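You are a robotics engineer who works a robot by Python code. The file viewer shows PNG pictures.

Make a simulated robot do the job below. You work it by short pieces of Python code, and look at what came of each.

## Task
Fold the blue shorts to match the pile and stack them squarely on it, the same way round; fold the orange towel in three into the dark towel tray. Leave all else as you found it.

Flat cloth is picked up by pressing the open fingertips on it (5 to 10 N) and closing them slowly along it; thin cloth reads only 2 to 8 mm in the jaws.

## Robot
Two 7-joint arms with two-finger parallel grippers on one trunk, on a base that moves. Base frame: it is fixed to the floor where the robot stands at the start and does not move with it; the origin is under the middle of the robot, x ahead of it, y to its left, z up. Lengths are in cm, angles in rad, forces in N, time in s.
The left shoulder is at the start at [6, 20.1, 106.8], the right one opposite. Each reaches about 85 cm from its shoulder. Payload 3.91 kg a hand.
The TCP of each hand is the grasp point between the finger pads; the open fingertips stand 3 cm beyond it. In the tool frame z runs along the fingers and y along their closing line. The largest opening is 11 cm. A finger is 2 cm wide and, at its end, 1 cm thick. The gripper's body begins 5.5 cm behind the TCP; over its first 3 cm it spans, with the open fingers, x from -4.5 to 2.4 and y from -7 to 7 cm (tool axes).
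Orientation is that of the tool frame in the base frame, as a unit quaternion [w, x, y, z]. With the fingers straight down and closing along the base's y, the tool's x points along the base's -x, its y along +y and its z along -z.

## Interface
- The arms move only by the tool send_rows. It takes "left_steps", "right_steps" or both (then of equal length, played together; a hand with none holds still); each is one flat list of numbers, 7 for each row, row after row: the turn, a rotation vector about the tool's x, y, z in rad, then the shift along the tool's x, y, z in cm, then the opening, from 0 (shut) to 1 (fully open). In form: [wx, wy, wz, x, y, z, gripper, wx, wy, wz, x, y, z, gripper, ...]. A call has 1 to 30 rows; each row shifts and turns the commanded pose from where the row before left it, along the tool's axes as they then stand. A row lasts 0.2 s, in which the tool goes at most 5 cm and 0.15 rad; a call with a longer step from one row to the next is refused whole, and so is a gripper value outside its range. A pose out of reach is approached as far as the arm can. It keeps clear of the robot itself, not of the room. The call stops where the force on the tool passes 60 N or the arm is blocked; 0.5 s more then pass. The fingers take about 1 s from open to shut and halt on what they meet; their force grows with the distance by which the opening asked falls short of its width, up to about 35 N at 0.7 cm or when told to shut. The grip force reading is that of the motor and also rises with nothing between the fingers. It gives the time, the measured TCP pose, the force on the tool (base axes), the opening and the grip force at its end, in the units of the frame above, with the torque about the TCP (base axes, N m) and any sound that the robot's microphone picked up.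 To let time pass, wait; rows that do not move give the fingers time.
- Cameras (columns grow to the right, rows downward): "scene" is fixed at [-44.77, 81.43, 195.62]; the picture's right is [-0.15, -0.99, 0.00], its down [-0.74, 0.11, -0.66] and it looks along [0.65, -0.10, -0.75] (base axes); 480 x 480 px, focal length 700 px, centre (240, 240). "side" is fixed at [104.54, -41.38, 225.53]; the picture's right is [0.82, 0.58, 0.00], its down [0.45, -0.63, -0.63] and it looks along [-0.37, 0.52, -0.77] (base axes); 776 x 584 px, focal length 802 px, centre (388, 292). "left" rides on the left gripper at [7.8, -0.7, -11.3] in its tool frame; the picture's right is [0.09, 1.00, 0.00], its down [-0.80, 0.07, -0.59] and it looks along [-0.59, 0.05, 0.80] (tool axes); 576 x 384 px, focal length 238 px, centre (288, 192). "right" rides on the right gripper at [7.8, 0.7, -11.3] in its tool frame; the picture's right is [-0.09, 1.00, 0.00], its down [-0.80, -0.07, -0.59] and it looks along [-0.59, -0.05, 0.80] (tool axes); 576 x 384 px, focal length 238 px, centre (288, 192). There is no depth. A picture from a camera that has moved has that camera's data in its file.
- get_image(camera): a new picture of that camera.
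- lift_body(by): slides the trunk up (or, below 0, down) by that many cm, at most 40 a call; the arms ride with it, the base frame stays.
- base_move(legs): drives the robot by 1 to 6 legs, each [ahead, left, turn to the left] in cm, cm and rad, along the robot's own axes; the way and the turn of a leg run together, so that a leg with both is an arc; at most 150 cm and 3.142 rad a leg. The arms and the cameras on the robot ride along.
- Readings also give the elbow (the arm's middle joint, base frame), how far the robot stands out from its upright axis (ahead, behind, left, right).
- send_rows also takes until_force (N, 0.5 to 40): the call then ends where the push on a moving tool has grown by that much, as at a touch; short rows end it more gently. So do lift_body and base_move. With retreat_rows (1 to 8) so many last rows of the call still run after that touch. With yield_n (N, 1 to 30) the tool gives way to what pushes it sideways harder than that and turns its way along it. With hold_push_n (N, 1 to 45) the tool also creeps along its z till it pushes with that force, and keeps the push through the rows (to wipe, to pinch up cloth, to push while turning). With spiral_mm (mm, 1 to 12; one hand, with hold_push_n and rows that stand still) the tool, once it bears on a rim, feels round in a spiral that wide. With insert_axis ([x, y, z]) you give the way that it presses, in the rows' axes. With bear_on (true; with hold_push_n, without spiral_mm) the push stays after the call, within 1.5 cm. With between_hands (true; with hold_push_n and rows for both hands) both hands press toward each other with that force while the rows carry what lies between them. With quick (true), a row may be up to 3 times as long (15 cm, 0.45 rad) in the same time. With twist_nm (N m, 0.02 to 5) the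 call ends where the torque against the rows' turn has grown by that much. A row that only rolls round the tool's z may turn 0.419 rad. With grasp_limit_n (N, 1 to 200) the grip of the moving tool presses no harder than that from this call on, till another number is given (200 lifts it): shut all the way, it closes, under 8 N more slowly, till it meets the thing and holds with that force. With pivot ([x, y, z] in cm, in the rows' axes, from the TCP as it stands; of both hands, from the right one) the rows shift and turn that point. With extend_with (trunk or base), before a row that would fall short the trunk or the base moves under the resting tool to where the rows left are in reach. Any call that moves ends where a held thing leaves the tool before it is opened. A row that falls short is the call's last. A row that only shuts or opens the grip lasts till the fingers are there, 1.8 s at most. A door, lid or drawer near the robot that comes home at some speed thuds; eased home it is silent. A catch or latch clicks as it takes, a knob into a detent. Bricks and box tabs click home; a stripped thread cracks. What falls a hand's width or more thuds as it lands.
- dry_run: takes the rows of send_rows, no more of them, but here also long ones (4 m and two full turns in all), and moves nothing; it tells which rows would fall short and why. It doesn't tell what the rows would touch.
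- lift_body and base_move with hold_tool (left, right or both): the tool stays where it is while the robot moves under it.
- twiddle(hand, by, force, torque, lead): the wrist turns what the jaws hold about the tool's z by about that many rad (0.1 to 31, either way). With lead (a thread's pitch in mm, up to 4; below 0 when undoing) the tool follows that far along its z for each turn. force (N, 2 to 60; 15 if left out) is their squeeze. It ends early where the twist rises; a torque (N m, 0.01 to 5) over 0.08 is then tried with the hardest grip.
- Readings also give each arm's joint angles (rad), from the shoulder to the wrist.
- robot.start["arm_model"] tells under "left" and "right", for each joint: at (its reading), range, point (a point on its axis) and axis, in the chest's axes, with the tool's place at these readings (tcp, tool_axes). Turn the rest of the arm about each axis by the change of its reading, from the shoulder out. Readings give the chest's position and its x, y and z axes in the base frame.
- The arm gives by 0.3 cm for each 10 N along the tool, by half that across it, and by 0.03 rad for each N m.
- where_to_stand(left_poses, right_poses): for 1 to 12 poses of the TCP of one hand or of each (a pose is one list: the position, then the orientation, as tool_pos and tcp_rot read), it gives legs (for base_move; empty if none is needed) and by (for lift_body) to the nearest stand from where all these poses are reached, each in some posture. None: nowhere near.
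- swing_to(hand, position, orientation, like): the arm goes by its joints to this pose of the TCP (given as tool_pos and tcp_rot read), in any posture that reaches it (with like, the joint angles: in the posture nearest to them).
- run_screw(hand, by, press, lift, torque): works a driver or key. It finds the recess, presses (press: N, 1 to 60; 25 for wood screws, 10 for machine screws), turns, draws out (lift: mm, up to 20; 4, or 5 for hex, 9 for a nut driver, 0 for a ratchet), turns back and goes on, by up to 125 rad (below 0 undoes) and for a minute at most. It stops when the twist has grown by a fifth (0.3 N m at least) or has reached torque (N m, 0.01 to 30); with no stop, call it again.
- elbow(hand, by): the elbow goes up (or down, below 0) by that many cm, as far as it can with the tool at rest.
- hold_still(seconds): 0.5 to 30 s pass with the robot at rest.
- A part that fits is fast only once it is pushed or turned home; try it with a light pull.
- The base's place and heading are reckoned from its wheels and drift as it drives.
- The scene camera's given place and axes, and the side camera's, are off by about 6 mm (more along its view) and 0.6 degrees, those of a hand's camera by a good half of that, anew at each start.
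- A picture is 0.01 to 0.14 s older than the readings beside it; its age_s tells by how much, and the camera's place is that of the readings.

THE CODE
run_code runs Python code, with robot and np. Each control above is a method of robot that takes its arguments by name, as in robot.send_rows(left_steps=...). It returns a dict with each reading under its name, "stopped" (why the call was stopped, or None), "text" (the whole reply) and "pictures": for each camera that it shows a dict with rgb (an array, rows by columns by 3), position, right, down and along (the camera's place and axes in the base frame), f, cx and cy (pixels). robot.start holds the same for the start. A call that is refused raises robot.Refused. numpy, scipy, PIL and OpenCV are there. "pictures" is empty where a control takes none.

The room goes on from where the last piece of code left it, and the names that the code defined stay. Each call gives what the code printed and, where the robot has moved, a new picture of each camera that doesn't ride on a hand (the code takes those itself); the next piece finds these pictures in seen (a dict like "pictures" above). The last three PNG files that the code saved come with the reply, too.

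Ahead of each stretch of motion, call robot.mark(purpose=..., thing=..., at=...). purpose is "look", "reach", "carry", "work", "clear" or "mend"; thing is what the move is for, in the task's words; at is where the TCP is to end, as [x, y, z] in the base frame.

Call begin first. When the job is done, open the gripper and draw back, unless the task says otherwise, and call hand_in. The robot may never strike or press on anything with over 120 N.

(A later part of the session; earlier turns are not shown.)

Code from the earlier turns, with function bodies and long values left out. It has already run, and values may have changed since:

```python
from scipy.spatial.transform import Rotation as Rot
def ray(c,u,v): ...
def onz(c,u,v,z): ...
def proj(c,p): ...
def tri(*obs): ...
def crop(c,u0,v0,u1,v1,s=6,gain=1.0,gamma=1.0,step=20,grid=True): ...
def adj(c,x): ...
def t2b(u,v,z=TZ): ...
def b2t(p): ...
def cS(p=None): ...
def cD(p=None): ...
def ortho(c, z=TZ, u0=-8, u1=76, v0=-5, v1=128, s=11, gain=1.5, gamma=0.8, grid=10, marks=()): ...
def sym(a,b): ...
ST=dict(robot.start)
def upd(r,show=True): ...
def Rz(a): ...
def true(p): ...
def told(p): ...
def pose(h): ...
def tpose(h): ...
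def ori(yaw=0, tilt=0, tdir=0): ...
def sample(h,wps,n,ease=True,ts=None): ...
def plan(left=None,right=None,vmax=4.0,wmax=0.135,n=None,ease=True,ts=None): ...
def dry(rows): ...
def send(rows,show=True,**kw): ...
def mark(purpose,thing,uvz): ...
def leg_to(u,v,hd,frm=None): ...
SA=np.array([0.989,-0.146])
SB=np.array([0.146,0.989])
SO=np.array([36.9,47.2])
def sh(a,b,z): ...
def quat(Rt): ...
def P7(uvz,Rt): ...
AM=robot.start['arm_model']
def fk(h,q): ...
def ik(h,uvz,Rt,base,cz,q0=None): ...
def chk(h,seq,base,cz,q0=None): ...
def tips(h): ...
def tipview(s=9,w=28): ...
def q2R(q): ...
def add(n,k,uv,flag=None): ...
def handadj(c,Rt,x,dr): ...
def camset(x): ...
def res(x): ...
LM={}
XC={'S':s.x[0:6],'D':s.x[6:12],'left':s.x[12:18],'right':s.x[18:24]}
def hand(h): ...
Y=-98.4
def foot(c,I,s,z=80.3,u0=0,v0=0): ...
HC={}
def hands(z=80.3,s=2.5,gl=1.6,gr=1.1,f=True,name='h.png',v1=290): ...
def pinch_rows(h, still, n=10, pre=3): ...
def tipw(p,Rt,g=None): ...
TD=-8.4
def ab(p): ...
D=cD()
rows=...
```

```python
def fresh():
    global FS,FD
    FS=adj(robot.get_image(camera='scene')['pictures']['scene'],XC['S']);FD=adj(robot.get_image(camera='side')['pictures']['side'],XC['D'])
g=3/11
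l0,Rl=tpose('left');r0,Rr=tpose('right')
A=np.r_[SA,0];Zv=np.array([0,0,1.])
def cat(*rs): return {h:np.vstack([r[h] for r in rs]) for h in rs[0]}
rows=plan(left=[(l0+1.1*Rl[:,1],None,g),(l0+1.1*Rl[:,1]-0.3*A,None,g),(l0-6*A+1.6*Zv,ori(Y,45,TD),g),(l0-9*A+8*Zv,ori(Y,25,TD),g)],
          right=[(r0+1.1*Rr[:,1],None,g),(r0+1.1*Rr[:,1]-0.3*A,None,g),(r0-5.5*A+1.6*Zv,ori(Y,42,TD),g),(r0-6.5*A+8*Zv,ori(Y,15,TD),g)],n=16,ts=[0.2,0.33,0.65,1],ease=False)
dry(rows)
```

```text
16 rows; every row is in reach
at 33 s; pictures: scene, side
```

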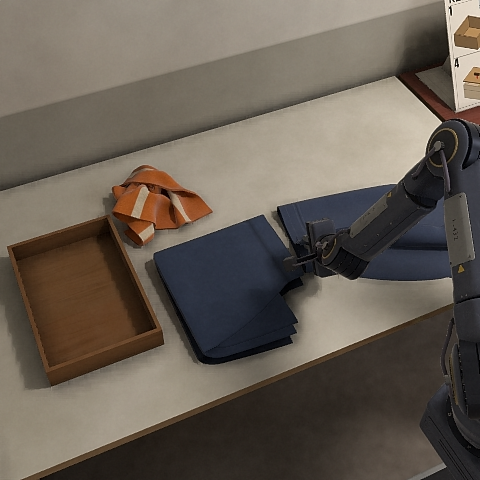

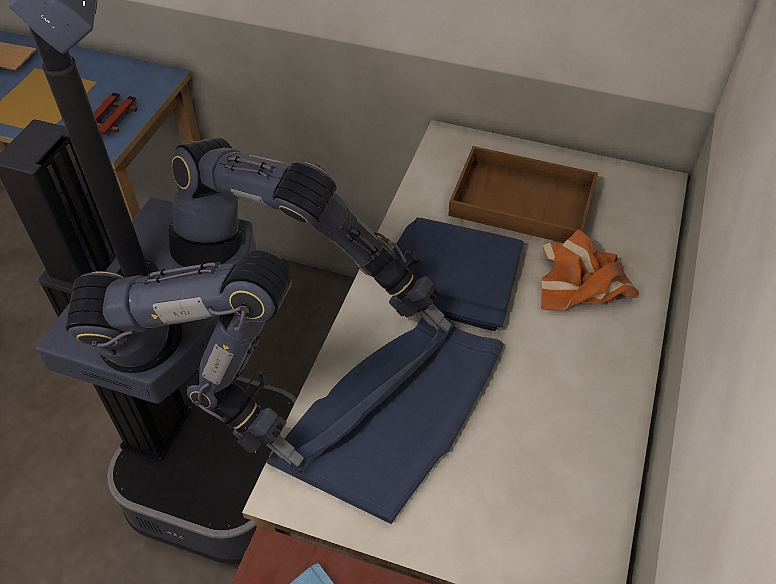

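```python
mark('clear','blue shorts',r0-6.5*A+8*Zv)
r=send(rows)
fresh()
ortho(FD,80.8,u0=-8,u1=50,v0=-5,v1=92,s=15,gain=2.2).save('a.png')
hands(f=False)
```

```text
stopped: None t 36.8
left uvz [13.89 54.68 92.57] F [1.0, 0.1, 0.5] w 2.99 gf 0.1 q [-0.183, 0.689, -0.265, 1.99, -1.215, 0.098, -0.588]
right uvz [-1.88 13.39 92.48] F [-0.4, 0.6, -0.1] w 3.1 gf 0.2 q [-0.593, 0.593, -0.726, 2.431, 0.047, -0.04, 1.648]
base [-36.6  35.5] 0.3 chest z 112.72 {}
at 37 s; pictures: scene, side, a.png, h.png
```

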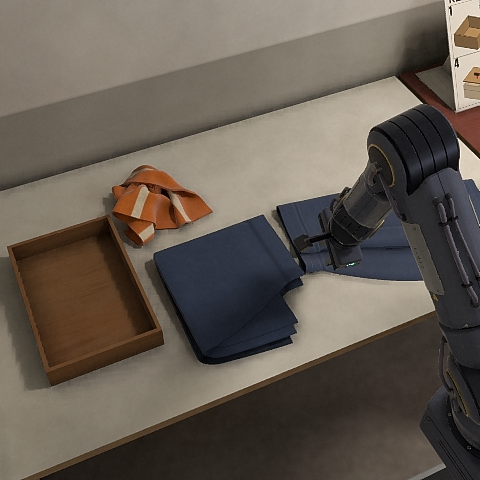

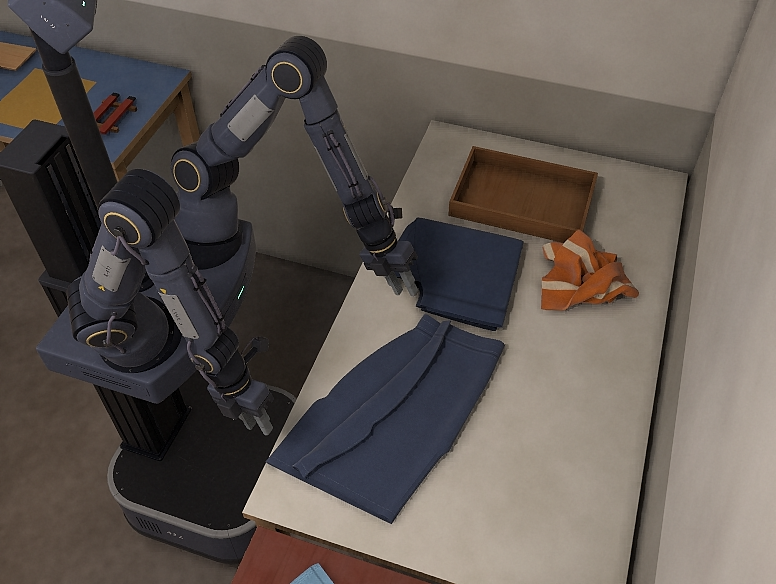

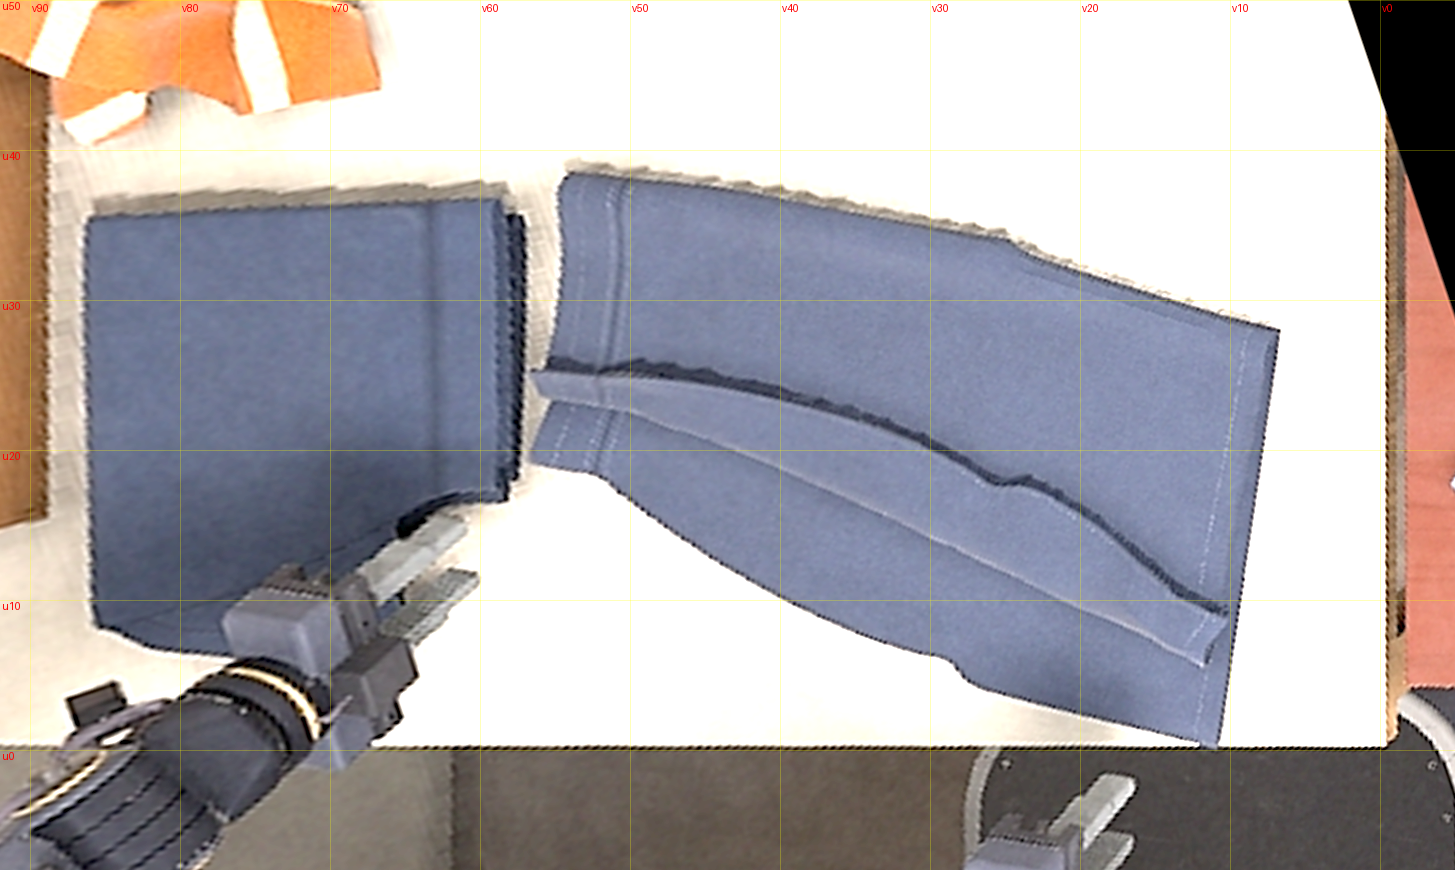

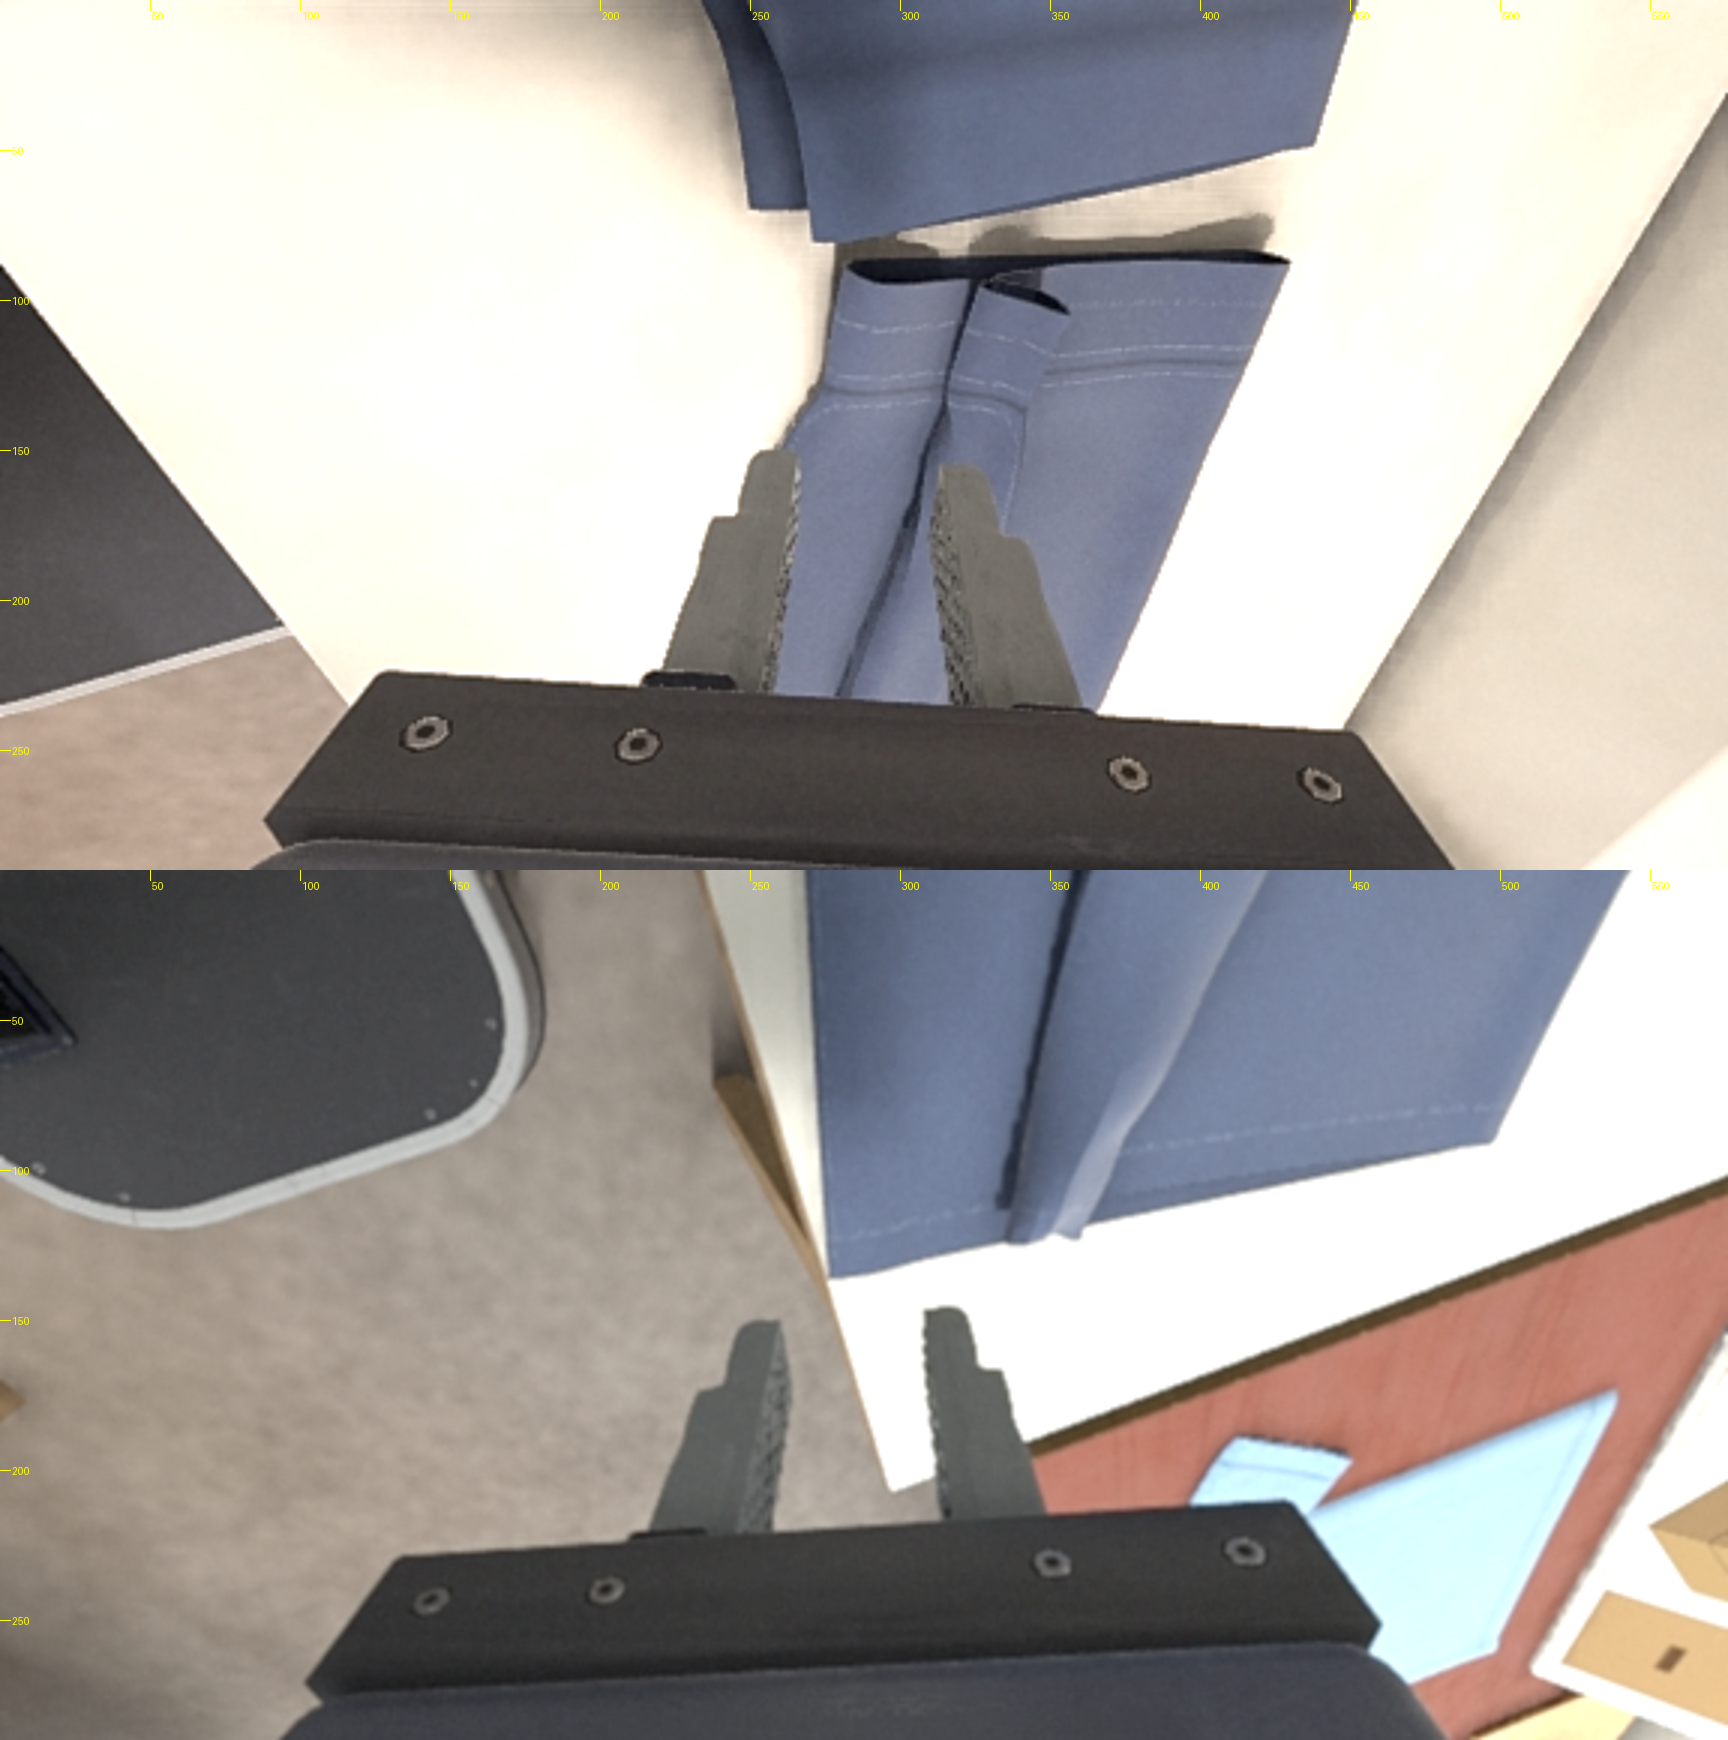

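```python
def Dpx(u,v,z=80.8): return proj(FD,t2b(u,v,z))
print(b2t(tri((HC['left'],1069/3,313/3),(FD,*Dpx(25.3,56.6)))[0]),tri((HC['left'],1069/3,313/3),(FD,*Dpx(25.3,56.6)))[1])
print(b2t(tri((HC['left'],1290/3,262/3),(FD,*Dpx(38.5,54.2)))[0]))
print(b2t(tri((HC['left'],846/3,264/3),(FD,*Dpx(19.3,56.6)))[0]))
t=tri((HC['right'],1080/3,(1239-870)/3),(FD,*Dpx(8.8,10.2)));print(b2t(t[0]),t[1])
t=tri((HC['right'],1494/3,(1141-870)/3),(FD,*Dpx(28,6.7)));print(b2t(t[0]),t[1])
t=tri((HC['right'],830/3,(1277-870)/3),(FD,*Dpx(0.2,10.9)));print(b2t(t[0]),t[1])
ortho(FD,82,u0=-4,u1=42,v0=2,v1=62,s=24,gain=2.2,grid=5).save('a.png')
ortho(HC['right'],82,u0=-4,u1=42,v0=2,v1=62,s=24,gain=1.2,grid=5).save('b.png')
ortho(FS,82,u0=-4,u1=42,v0=2,v1=62,s=24,gain=2.2,grid=5).save('c.png')
```

```text
[25.65406322 54.52257826 83.46      ] [array([ 0.9, -0.6]), array([-0.4,  0.2])]
[38.47752463 53.56977318 81.5       ]
[19.07318366 56.56564562 80.65      ]
[ 8.8678141   9.64716918 81.71      ] [array([ 1.6, -1.9]), array([-1.2,  0.4])]
[27.93642226  6.75020824 80.57      ] [array([ 0.5, -0.5]), array([-0.2,  0.2])]
[-6.83801504e-02  1.09142258e+01  8.05900000e+01] [array([ 1.4, -1.5]), array([-1.1,  0.1])]
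at 37 s; pictures: a.png, b.png, c.png
```

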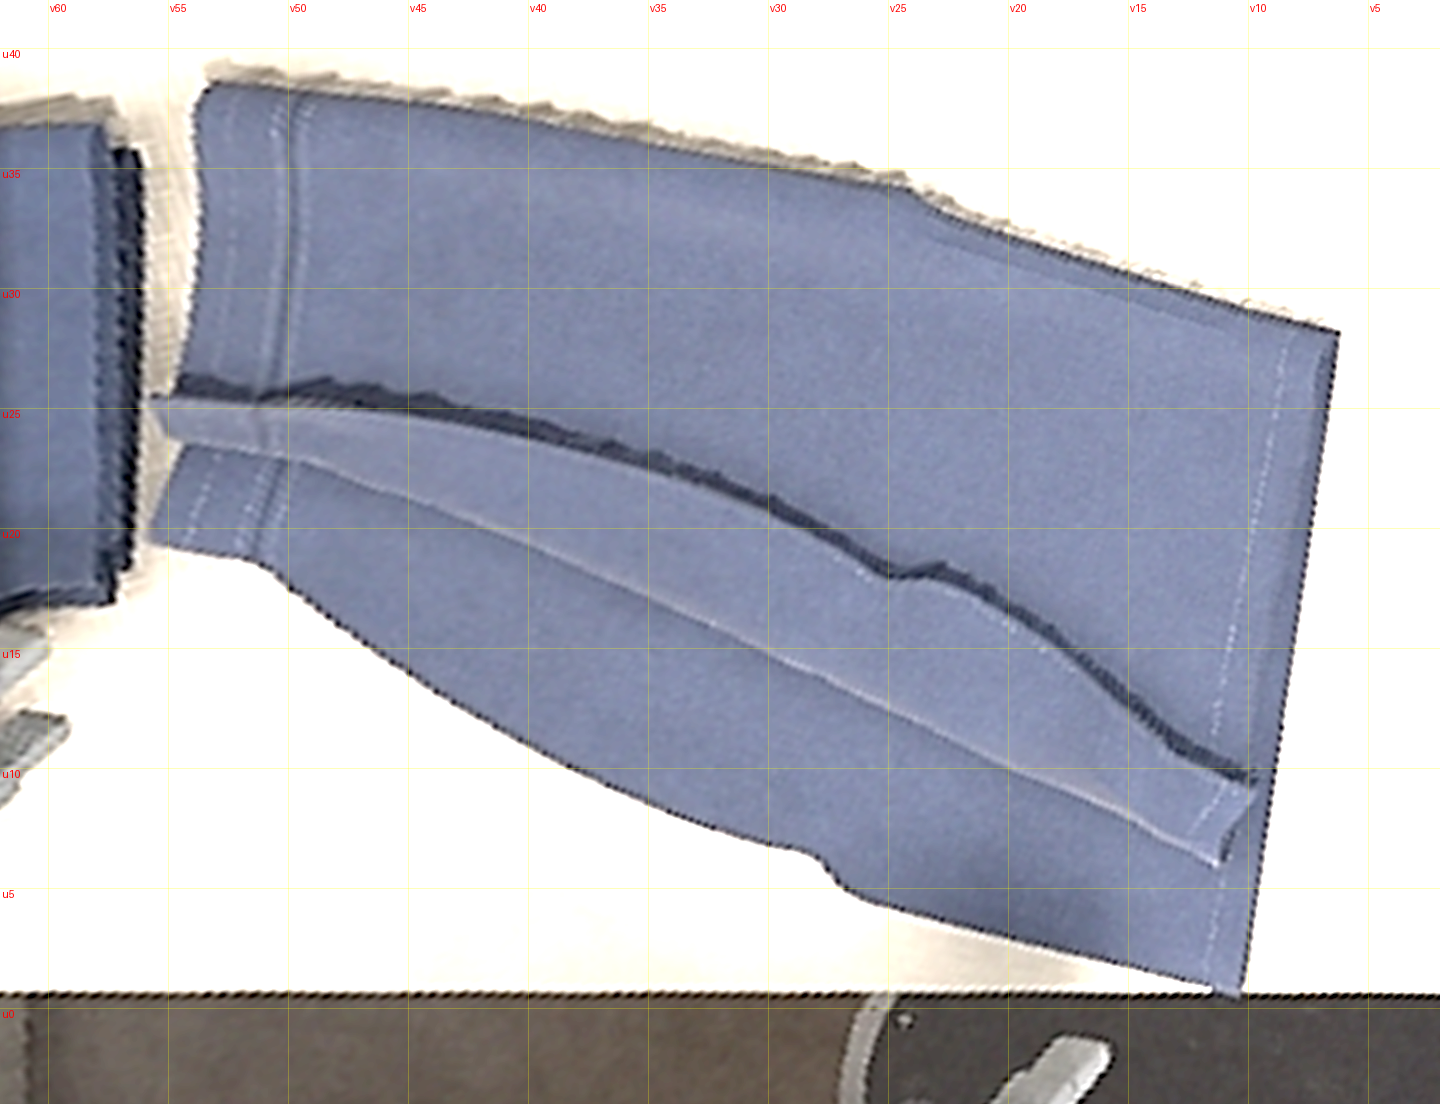

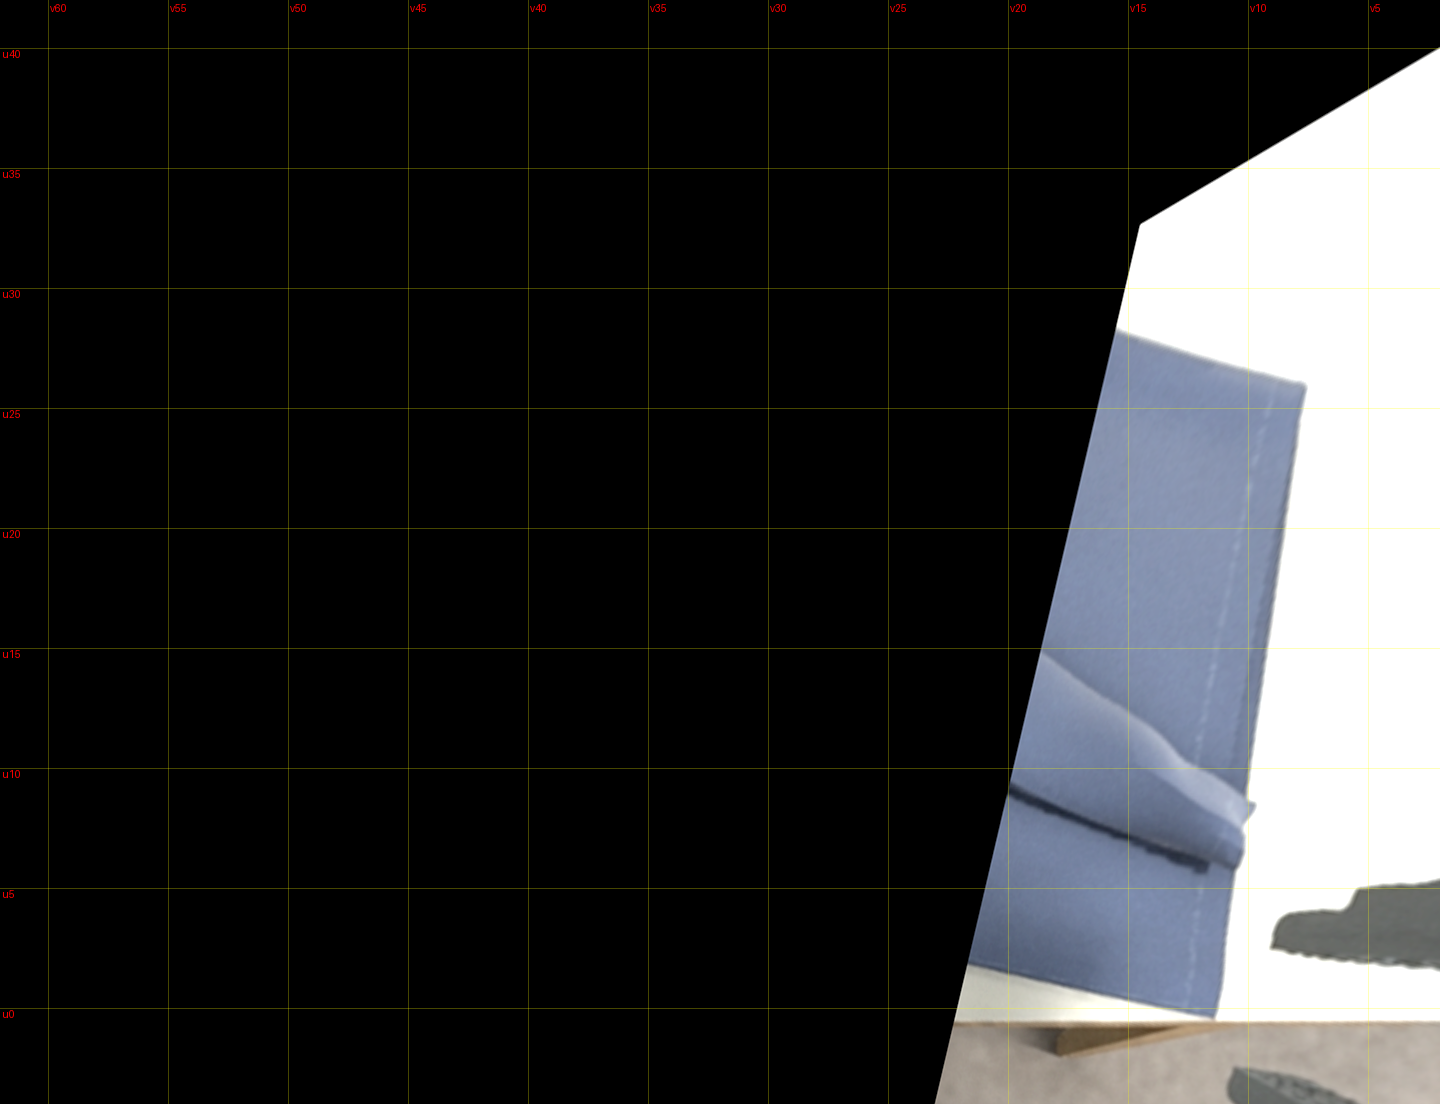

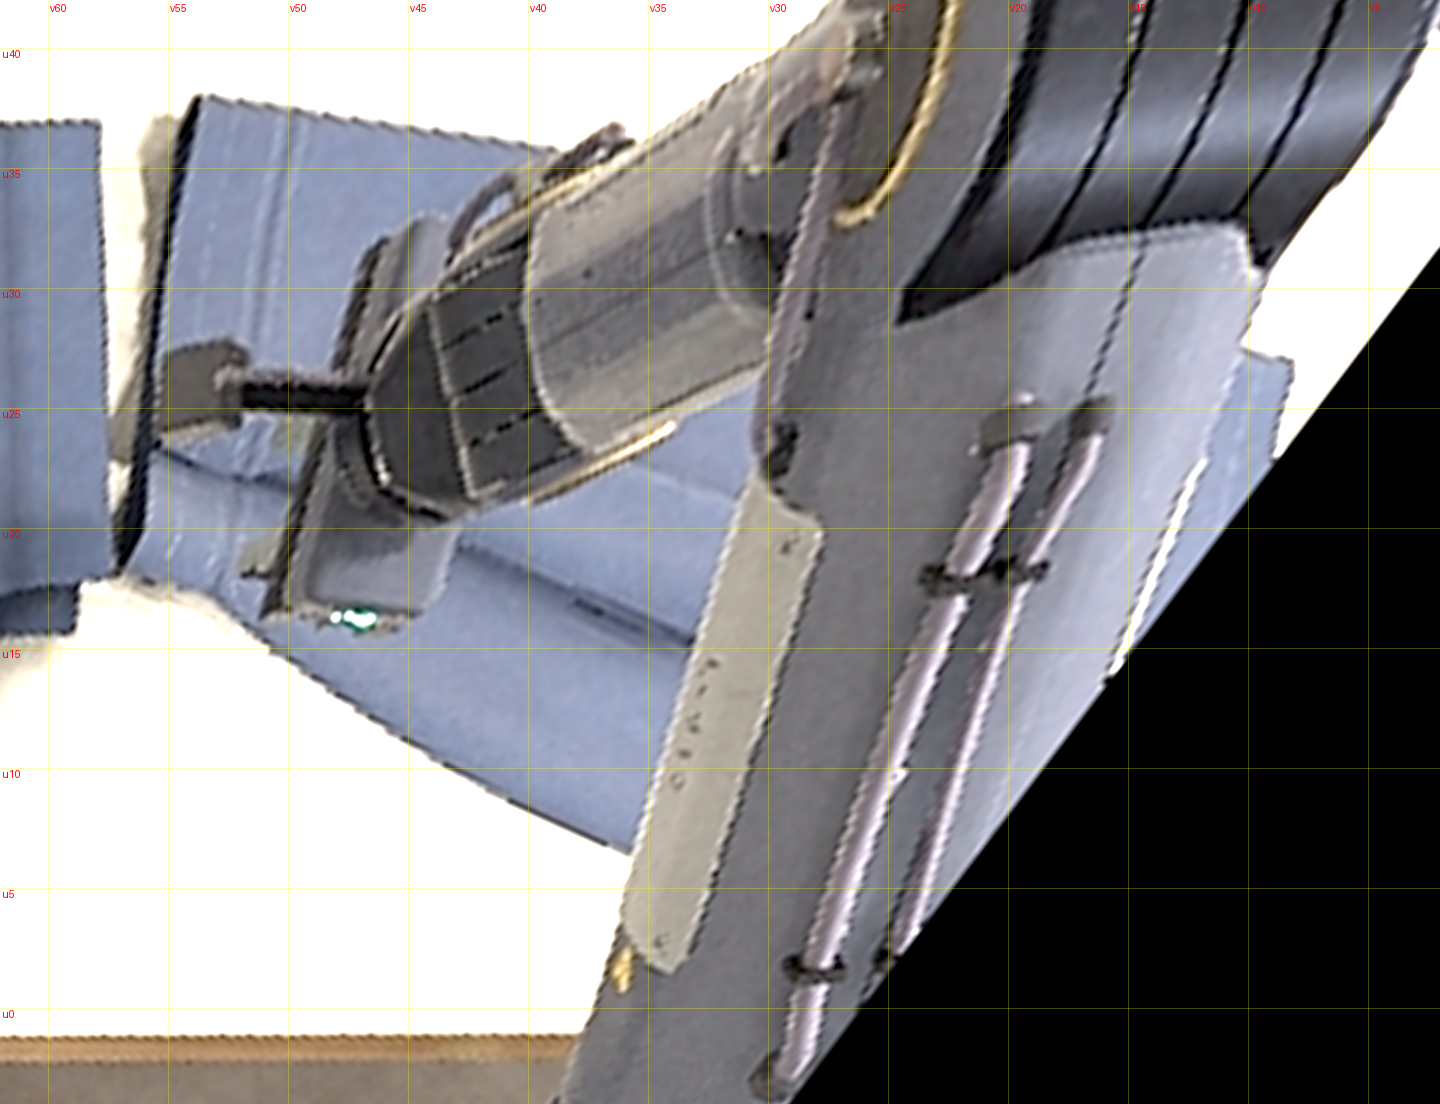

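```python
N=np.array([-0.92,0.39,0]);pl=np.array([23.6,39.8,0]);pr=np.array([15.5,20,0])
def sweep(p,yaw,via):
    Rt=ori(yaw)
    return [via,(p-3*N+[0,0,88.5],Rt,1.0),(p-3*N+[0,0,84.8],Rt,1),(p-2*N+[0,0,84.2],Rt,1),(p+2.5*N+[0,0,84.2],Rt,1),(p+6*N+[0,0,85.2],Rt,1),(p+11.5*N+[0,0,85.2],Rt,1),(p+14*N+[0,0,91],Rt,1)]
rows=plan(left=sweep(pl,-17,([22,45,92],ori(-45,8,TD),0.8)),right=sweep(pr,-26,([11,17,92],ori(-50,5,TD),0.8)),n=30,ts=[0.24,0.40,0.48,0.53,0.65,0.75,0.88,1],ease=False)
print([(np.linalg.norm(v[:,3:6],axis=1).max(),np.linalg.norm(v[:,:3],axis=1).max()) for v in rows.values()])
dry(rows)
```

```text
[(np.float64(2.384153984187056), np.float64(0.1352443857748782)), (np.float64(2.384153984187057), np.float64(0.12105910065921255))]
30 rows; every row is in reach
at 37 s; pictures: scene, side
```

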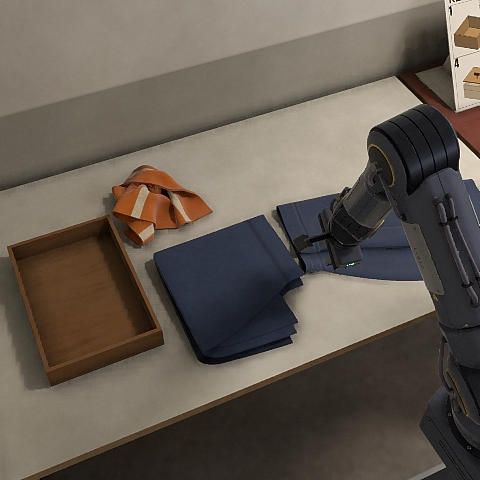

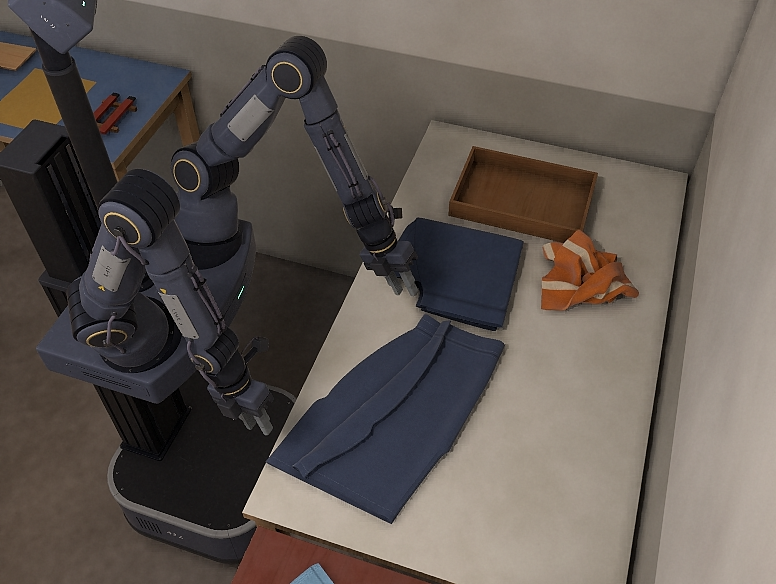

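```python
mark('mend','blue shorts',pr+14*N+[0,0,91])
r=send(rows)
fresh()
ortho(FD,81,u0=-8,u1=50,v0=-5,v1=92,s=15,gain=2.2).save('a.png')
hands(f=False)
```

```text
stopped: None t 43.5
left uvz [10.7  45.3  90.96] F [0.1, 0.1, 0.3] w 10.98 gf 0.0 q [-0.288, 0.862, -0.089, 1.733, -0.443, 0.682, 0.288]
right uvz [ 2.54 25.54 90.99] F [0.4, 1.2, 0.1] w 11.0 gf 0.0 q [-0.52, 0.778, -0.297, 2.033, -0.274, 0.475, 1.002]
base [-36.6  35.5] 0.3 chest z 112.71 {}
at 43 s; pictures: scene, side, a.png, h.png
```

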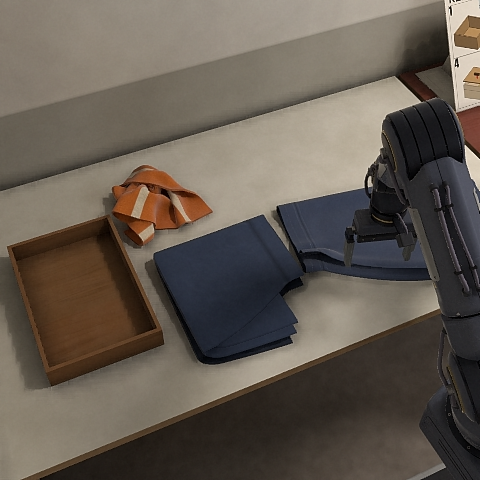

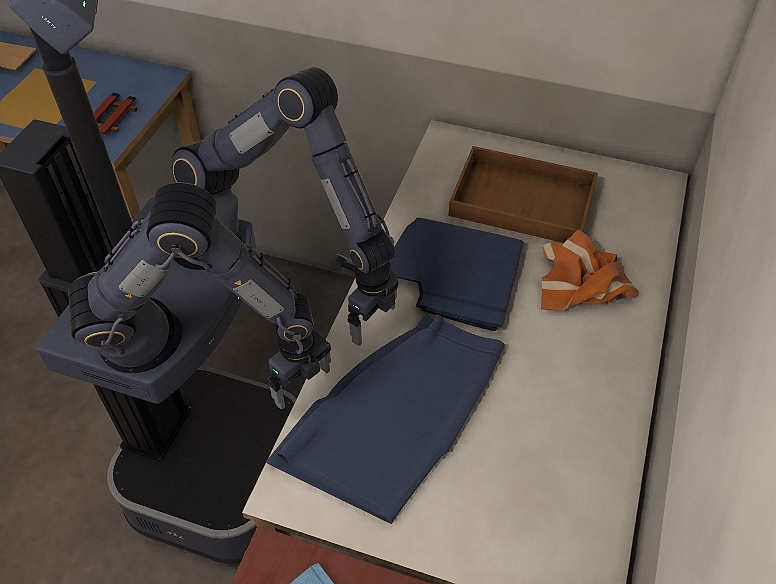

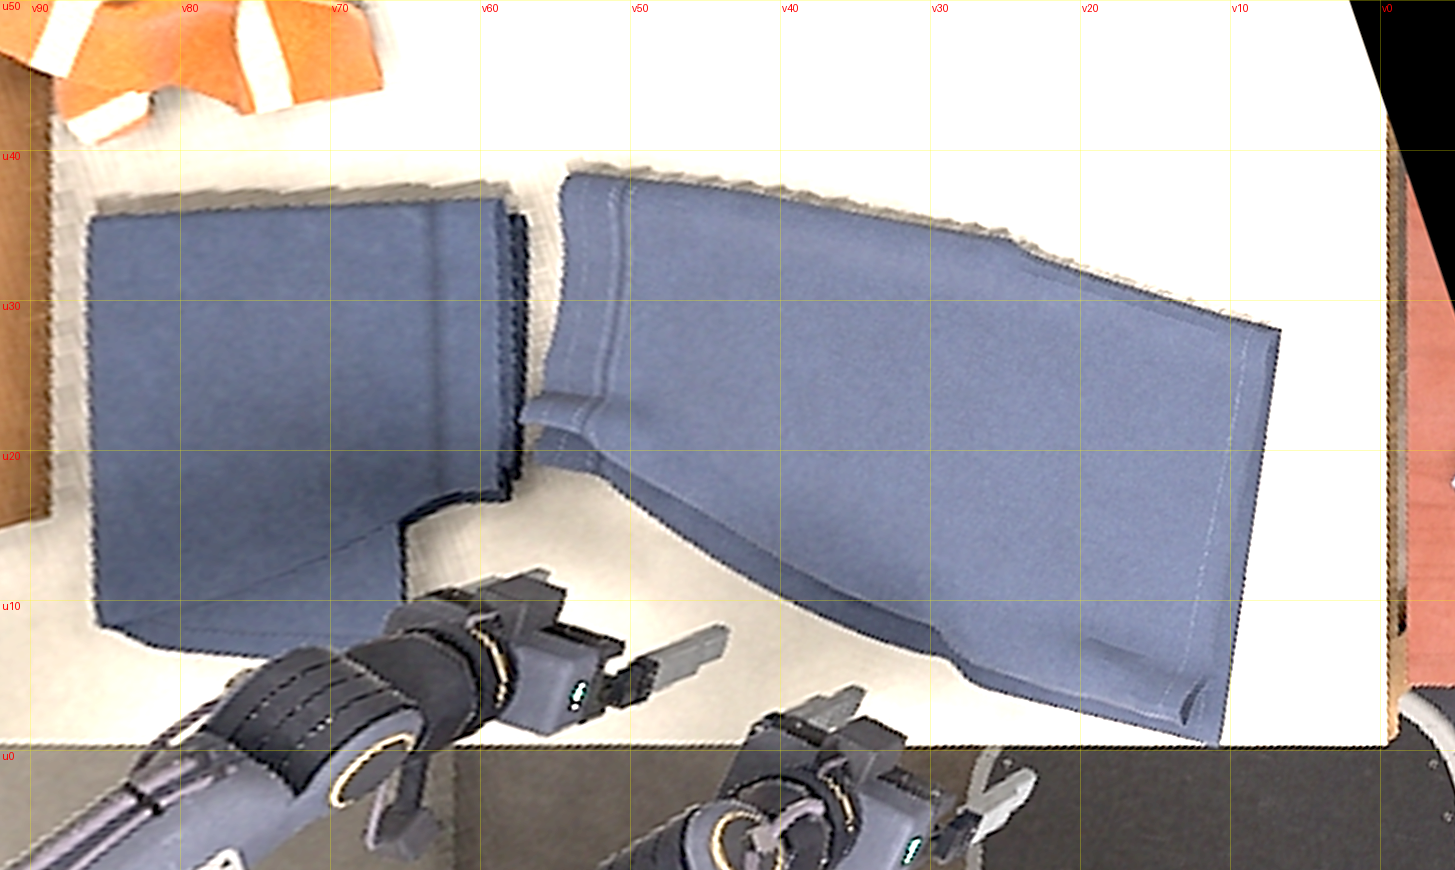

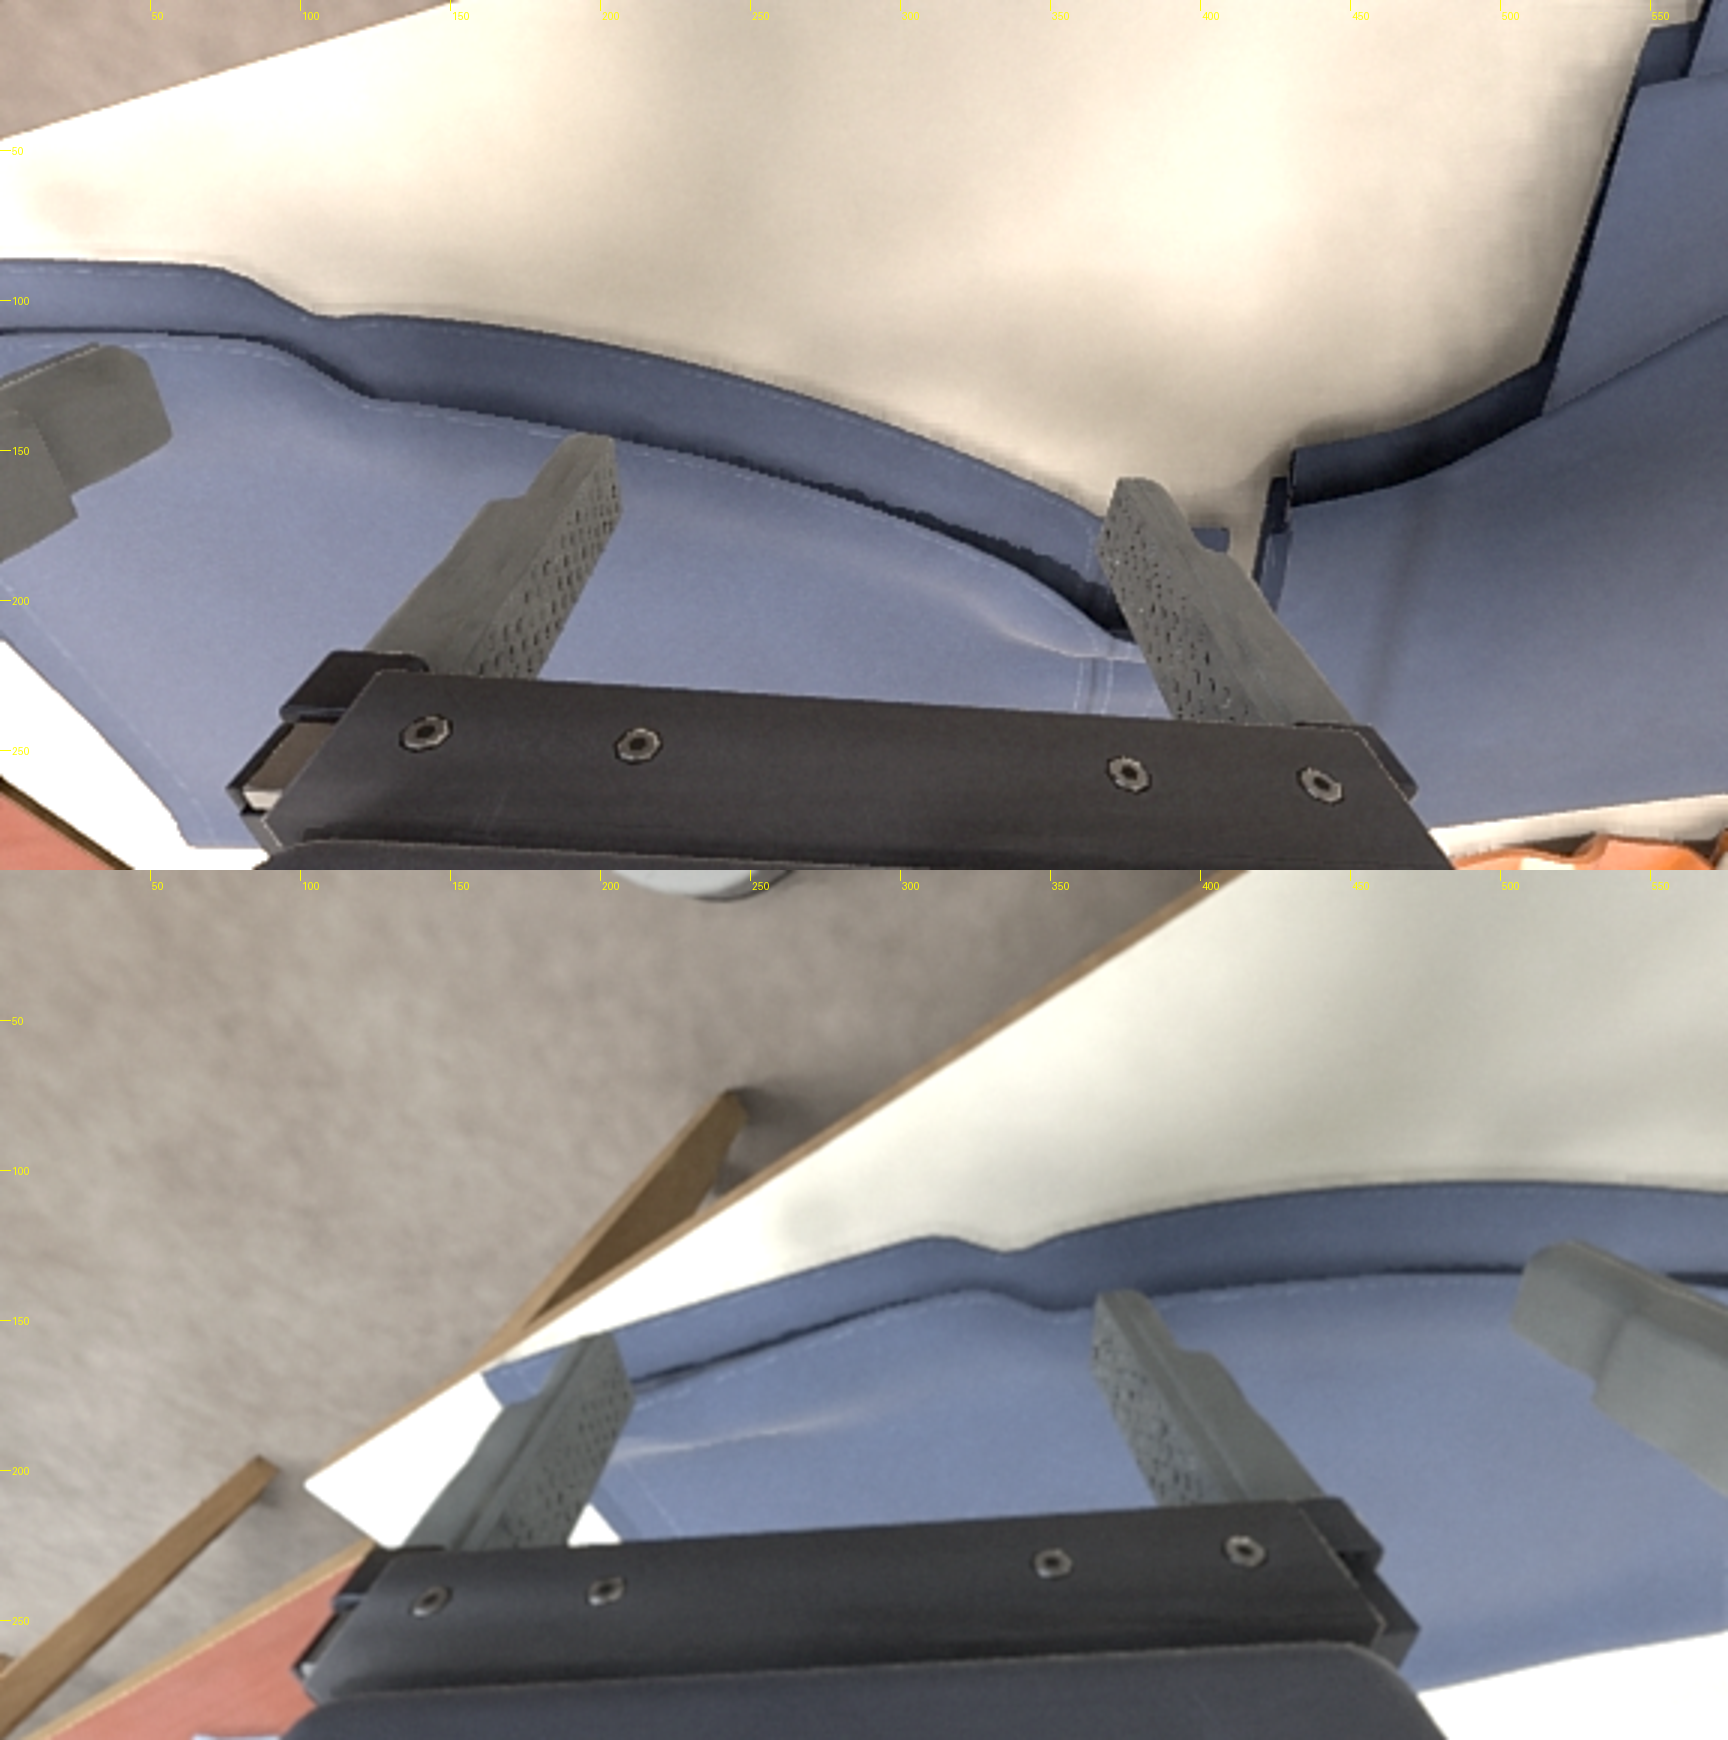

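```python
def ori2(yaw,lean_u=0,lean_v=0,rot=0):
    # closing along v (yaw 0 or 180); lean_u about the closing line, then lean_v about u; then all turned by rot about z
    Rm=ori(yaw,lean_u,0); Rm=Rot.from_rotvec([np.radians(lean_v),0,0]).as_matrix()@Rm
    return Rz(np.radians(rot))@Rm
def segd(a,b,c,d):
    t=np.linspace(0,1,12)[:,None]; A=a+(b-a)*t;B=c+(d-c)*t
    return np.linalg.norm(A[:,None]-B[None],axis=2).min()
def study(seqs,base,cz=112.7,verbose=False):
    out={};Rb=Rz(np.radians(base[2]));off=np.array([base[0],base[1],cz]);worst=0;marg=9;j4=9
    for h,seq in seqs.items():
        q=np.array(ST[h+'_joint angles']);pts=[];rg=np.array(AM[h]['range'])
        for i,(p,Rt) in enumerate(seq):
            if i==0:
                best=None
                for j7 in(-2.3,0,2.3):
                    qq,e,_=ik(h,p,Rt,base,cz,np.r_[q[:6],j7]); sc=e+0.02*np.abs(qq[[2,4,6]]).sum()+(0 if qq[5]>0 else .1)
                    if best is None or sc<best[0]: best=(sc,qq)
                q=best[1]
            q,e,_=ik(h,p,Rt,base,cz,q);worst=max(worst,e);marg=min(marg,(q-rg[:,0])[[0,1,2,4,5,6]].min(),(rg[:,1]-q).min());j4=min(j4,q[3])
            t,_,J=fk(h,q);pts.append([Rb@x+off for x in(J[1],J[3],J[5],t)])
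            if verbose: print(h,np.round(p,1),'%.2f'%e,q.round(2),pts[-1][1].round(0))
        out[h]=pts
    dm=99
    if len(out)==2:
        for a,b in zip(out['left'],out['right']):
            dm=min(dm,segd(a[1],a[2],b[1],b[2]),segd(a[1],a[2],b[2],b[3]),segd(a[2],a[3],b[1],b[2]))
    return round(worst,2),round(marg,2),round(j4,2),round(dm,1)
def tp(p,Rt): return (np.array(p,float)-3*Rt[:,2],Rt)
def seqs_for(farh,yawfar,ln,lf):
    near=[tp((22.5,52,80.7),ori2(0,ln,0,-8.4)),tp((22,62,108),ori2(0,ln,0,0)),tp((21,85,113),ori2(0,ln,15,1)),tp((21,75,96),ori2(0,ln,25,1)),tp((21,63,85.5),ori2(0,ln,35,1))]
    far=[tp((36.7,50,80.7),ori2(yawfar,lf,0,-8.4)),tp((36.5,62,108),ori2(yawfar,lf,0,0)),tp((35.3,85,113),ori2(yawfar,lf,15,1)),tp((35.3,75,96),ori2(yawfar,lf,25,1)),tp((35.3,63,85.5),ori2(yawfar,lf,35,1))]
    return {farh:far,('left' if farh=='right' else 'right'):near}
for farh,base in[('right',(-18,66,0)),('right',(-21,60,20)),('right',(-22,54,35)),('left',(-18,58,0)),('left',(-20,62,-15)),('left',(-21,68,-30))]:
    for yf,ln,lf in[(180,15,0),(0,22,-3)]:
        print(farh,base,yf,study(seqs_for(farh,yf,ln,lf),base))
```

```text
right (-18, 66, 0) 180 (np.float64(0.0), np.float64(0.05), np.float64(0.57), np.float64(11.2))
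right (-18, 66, 0) 0 (np.float64(0.0), np.float64(0.41), np.float64(0.46), np.float64(13.1))
right (-21, 60, 20) 180 (np.float64(0.0), np.float64(0.05), np.float64(0.68), np.float64(13.2))
right (-21, 60, 20) 0 (np.float64(0.0), np.float64(0.49), np.float64(0.59), np.float64(15.5))
right (-22, 54, 35) 180 (np.float64(0.0), np.float64(0.05), np.float64(0.75), np.float64(14.5))
right (-22, 54, 35) 0 (np.float64(0.0), np.float64(0.54), np.float64(0.67), np.float64(17.1))
left (-18, 58, 0) 180 (np.float64(0.0), np.float64(0.12), np.float64(1.01), np.float64(5.8))
left (-18, 58, 0) 0 (np.float64(0.0), np.float64(0.05), np.float64(0.93), np.float64(6.8))
left (-20, 62, -15) 180 (np.float64(0.0), np.float64(0.2), np.float64(1.06), np.float64(7.3))
left (-20, 62, -15) 0 (np.float64(0.0), np.float64(0.5), np.float64(1.04), np.float64(8.6))
left (-21, 68, -30) 180 (np.float64(0.0), np.float64(0.29), np.float64(1.05), np.float64(9.0))
left (-21, 68, -30) 0 (np.float64(0.0), np.float64(0.52), np.float64(1.11), np.float64(10.6))
at 43 s; pictures: none, as the robot has not moved
```

```python
mark('reach','blue shorts',(16,68,91))
lg=leg_to(-22,54,35);print(lg)
r=upd(robot.base_move(legs=[lg]))
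fresh();hands(f=False)
```

```text
[19.87465199102042, 13.410129821225063, 0.6047999190382698]
stopped: None t 45.9
left uvz [11.3  88.57 90.95] F [0.2, 0.3, 0.2] w 10.98 gf 0.0 q [-0.288, 0.864, -0.089, 1.733, -0.443, 0.682, 0.29]
right uvz [15.88 67.69 90.98] F [-0.5, 0.4, 0.1] w 11.0 gf 0.1 q [-0.518, 0.778, -0.297, 2.033, -0.274, 0.475, 1.0]
base [-21.6  53.2] 35.1 chest z 112.71 {}
at 46 s; pictures: scene, side, h.png
```

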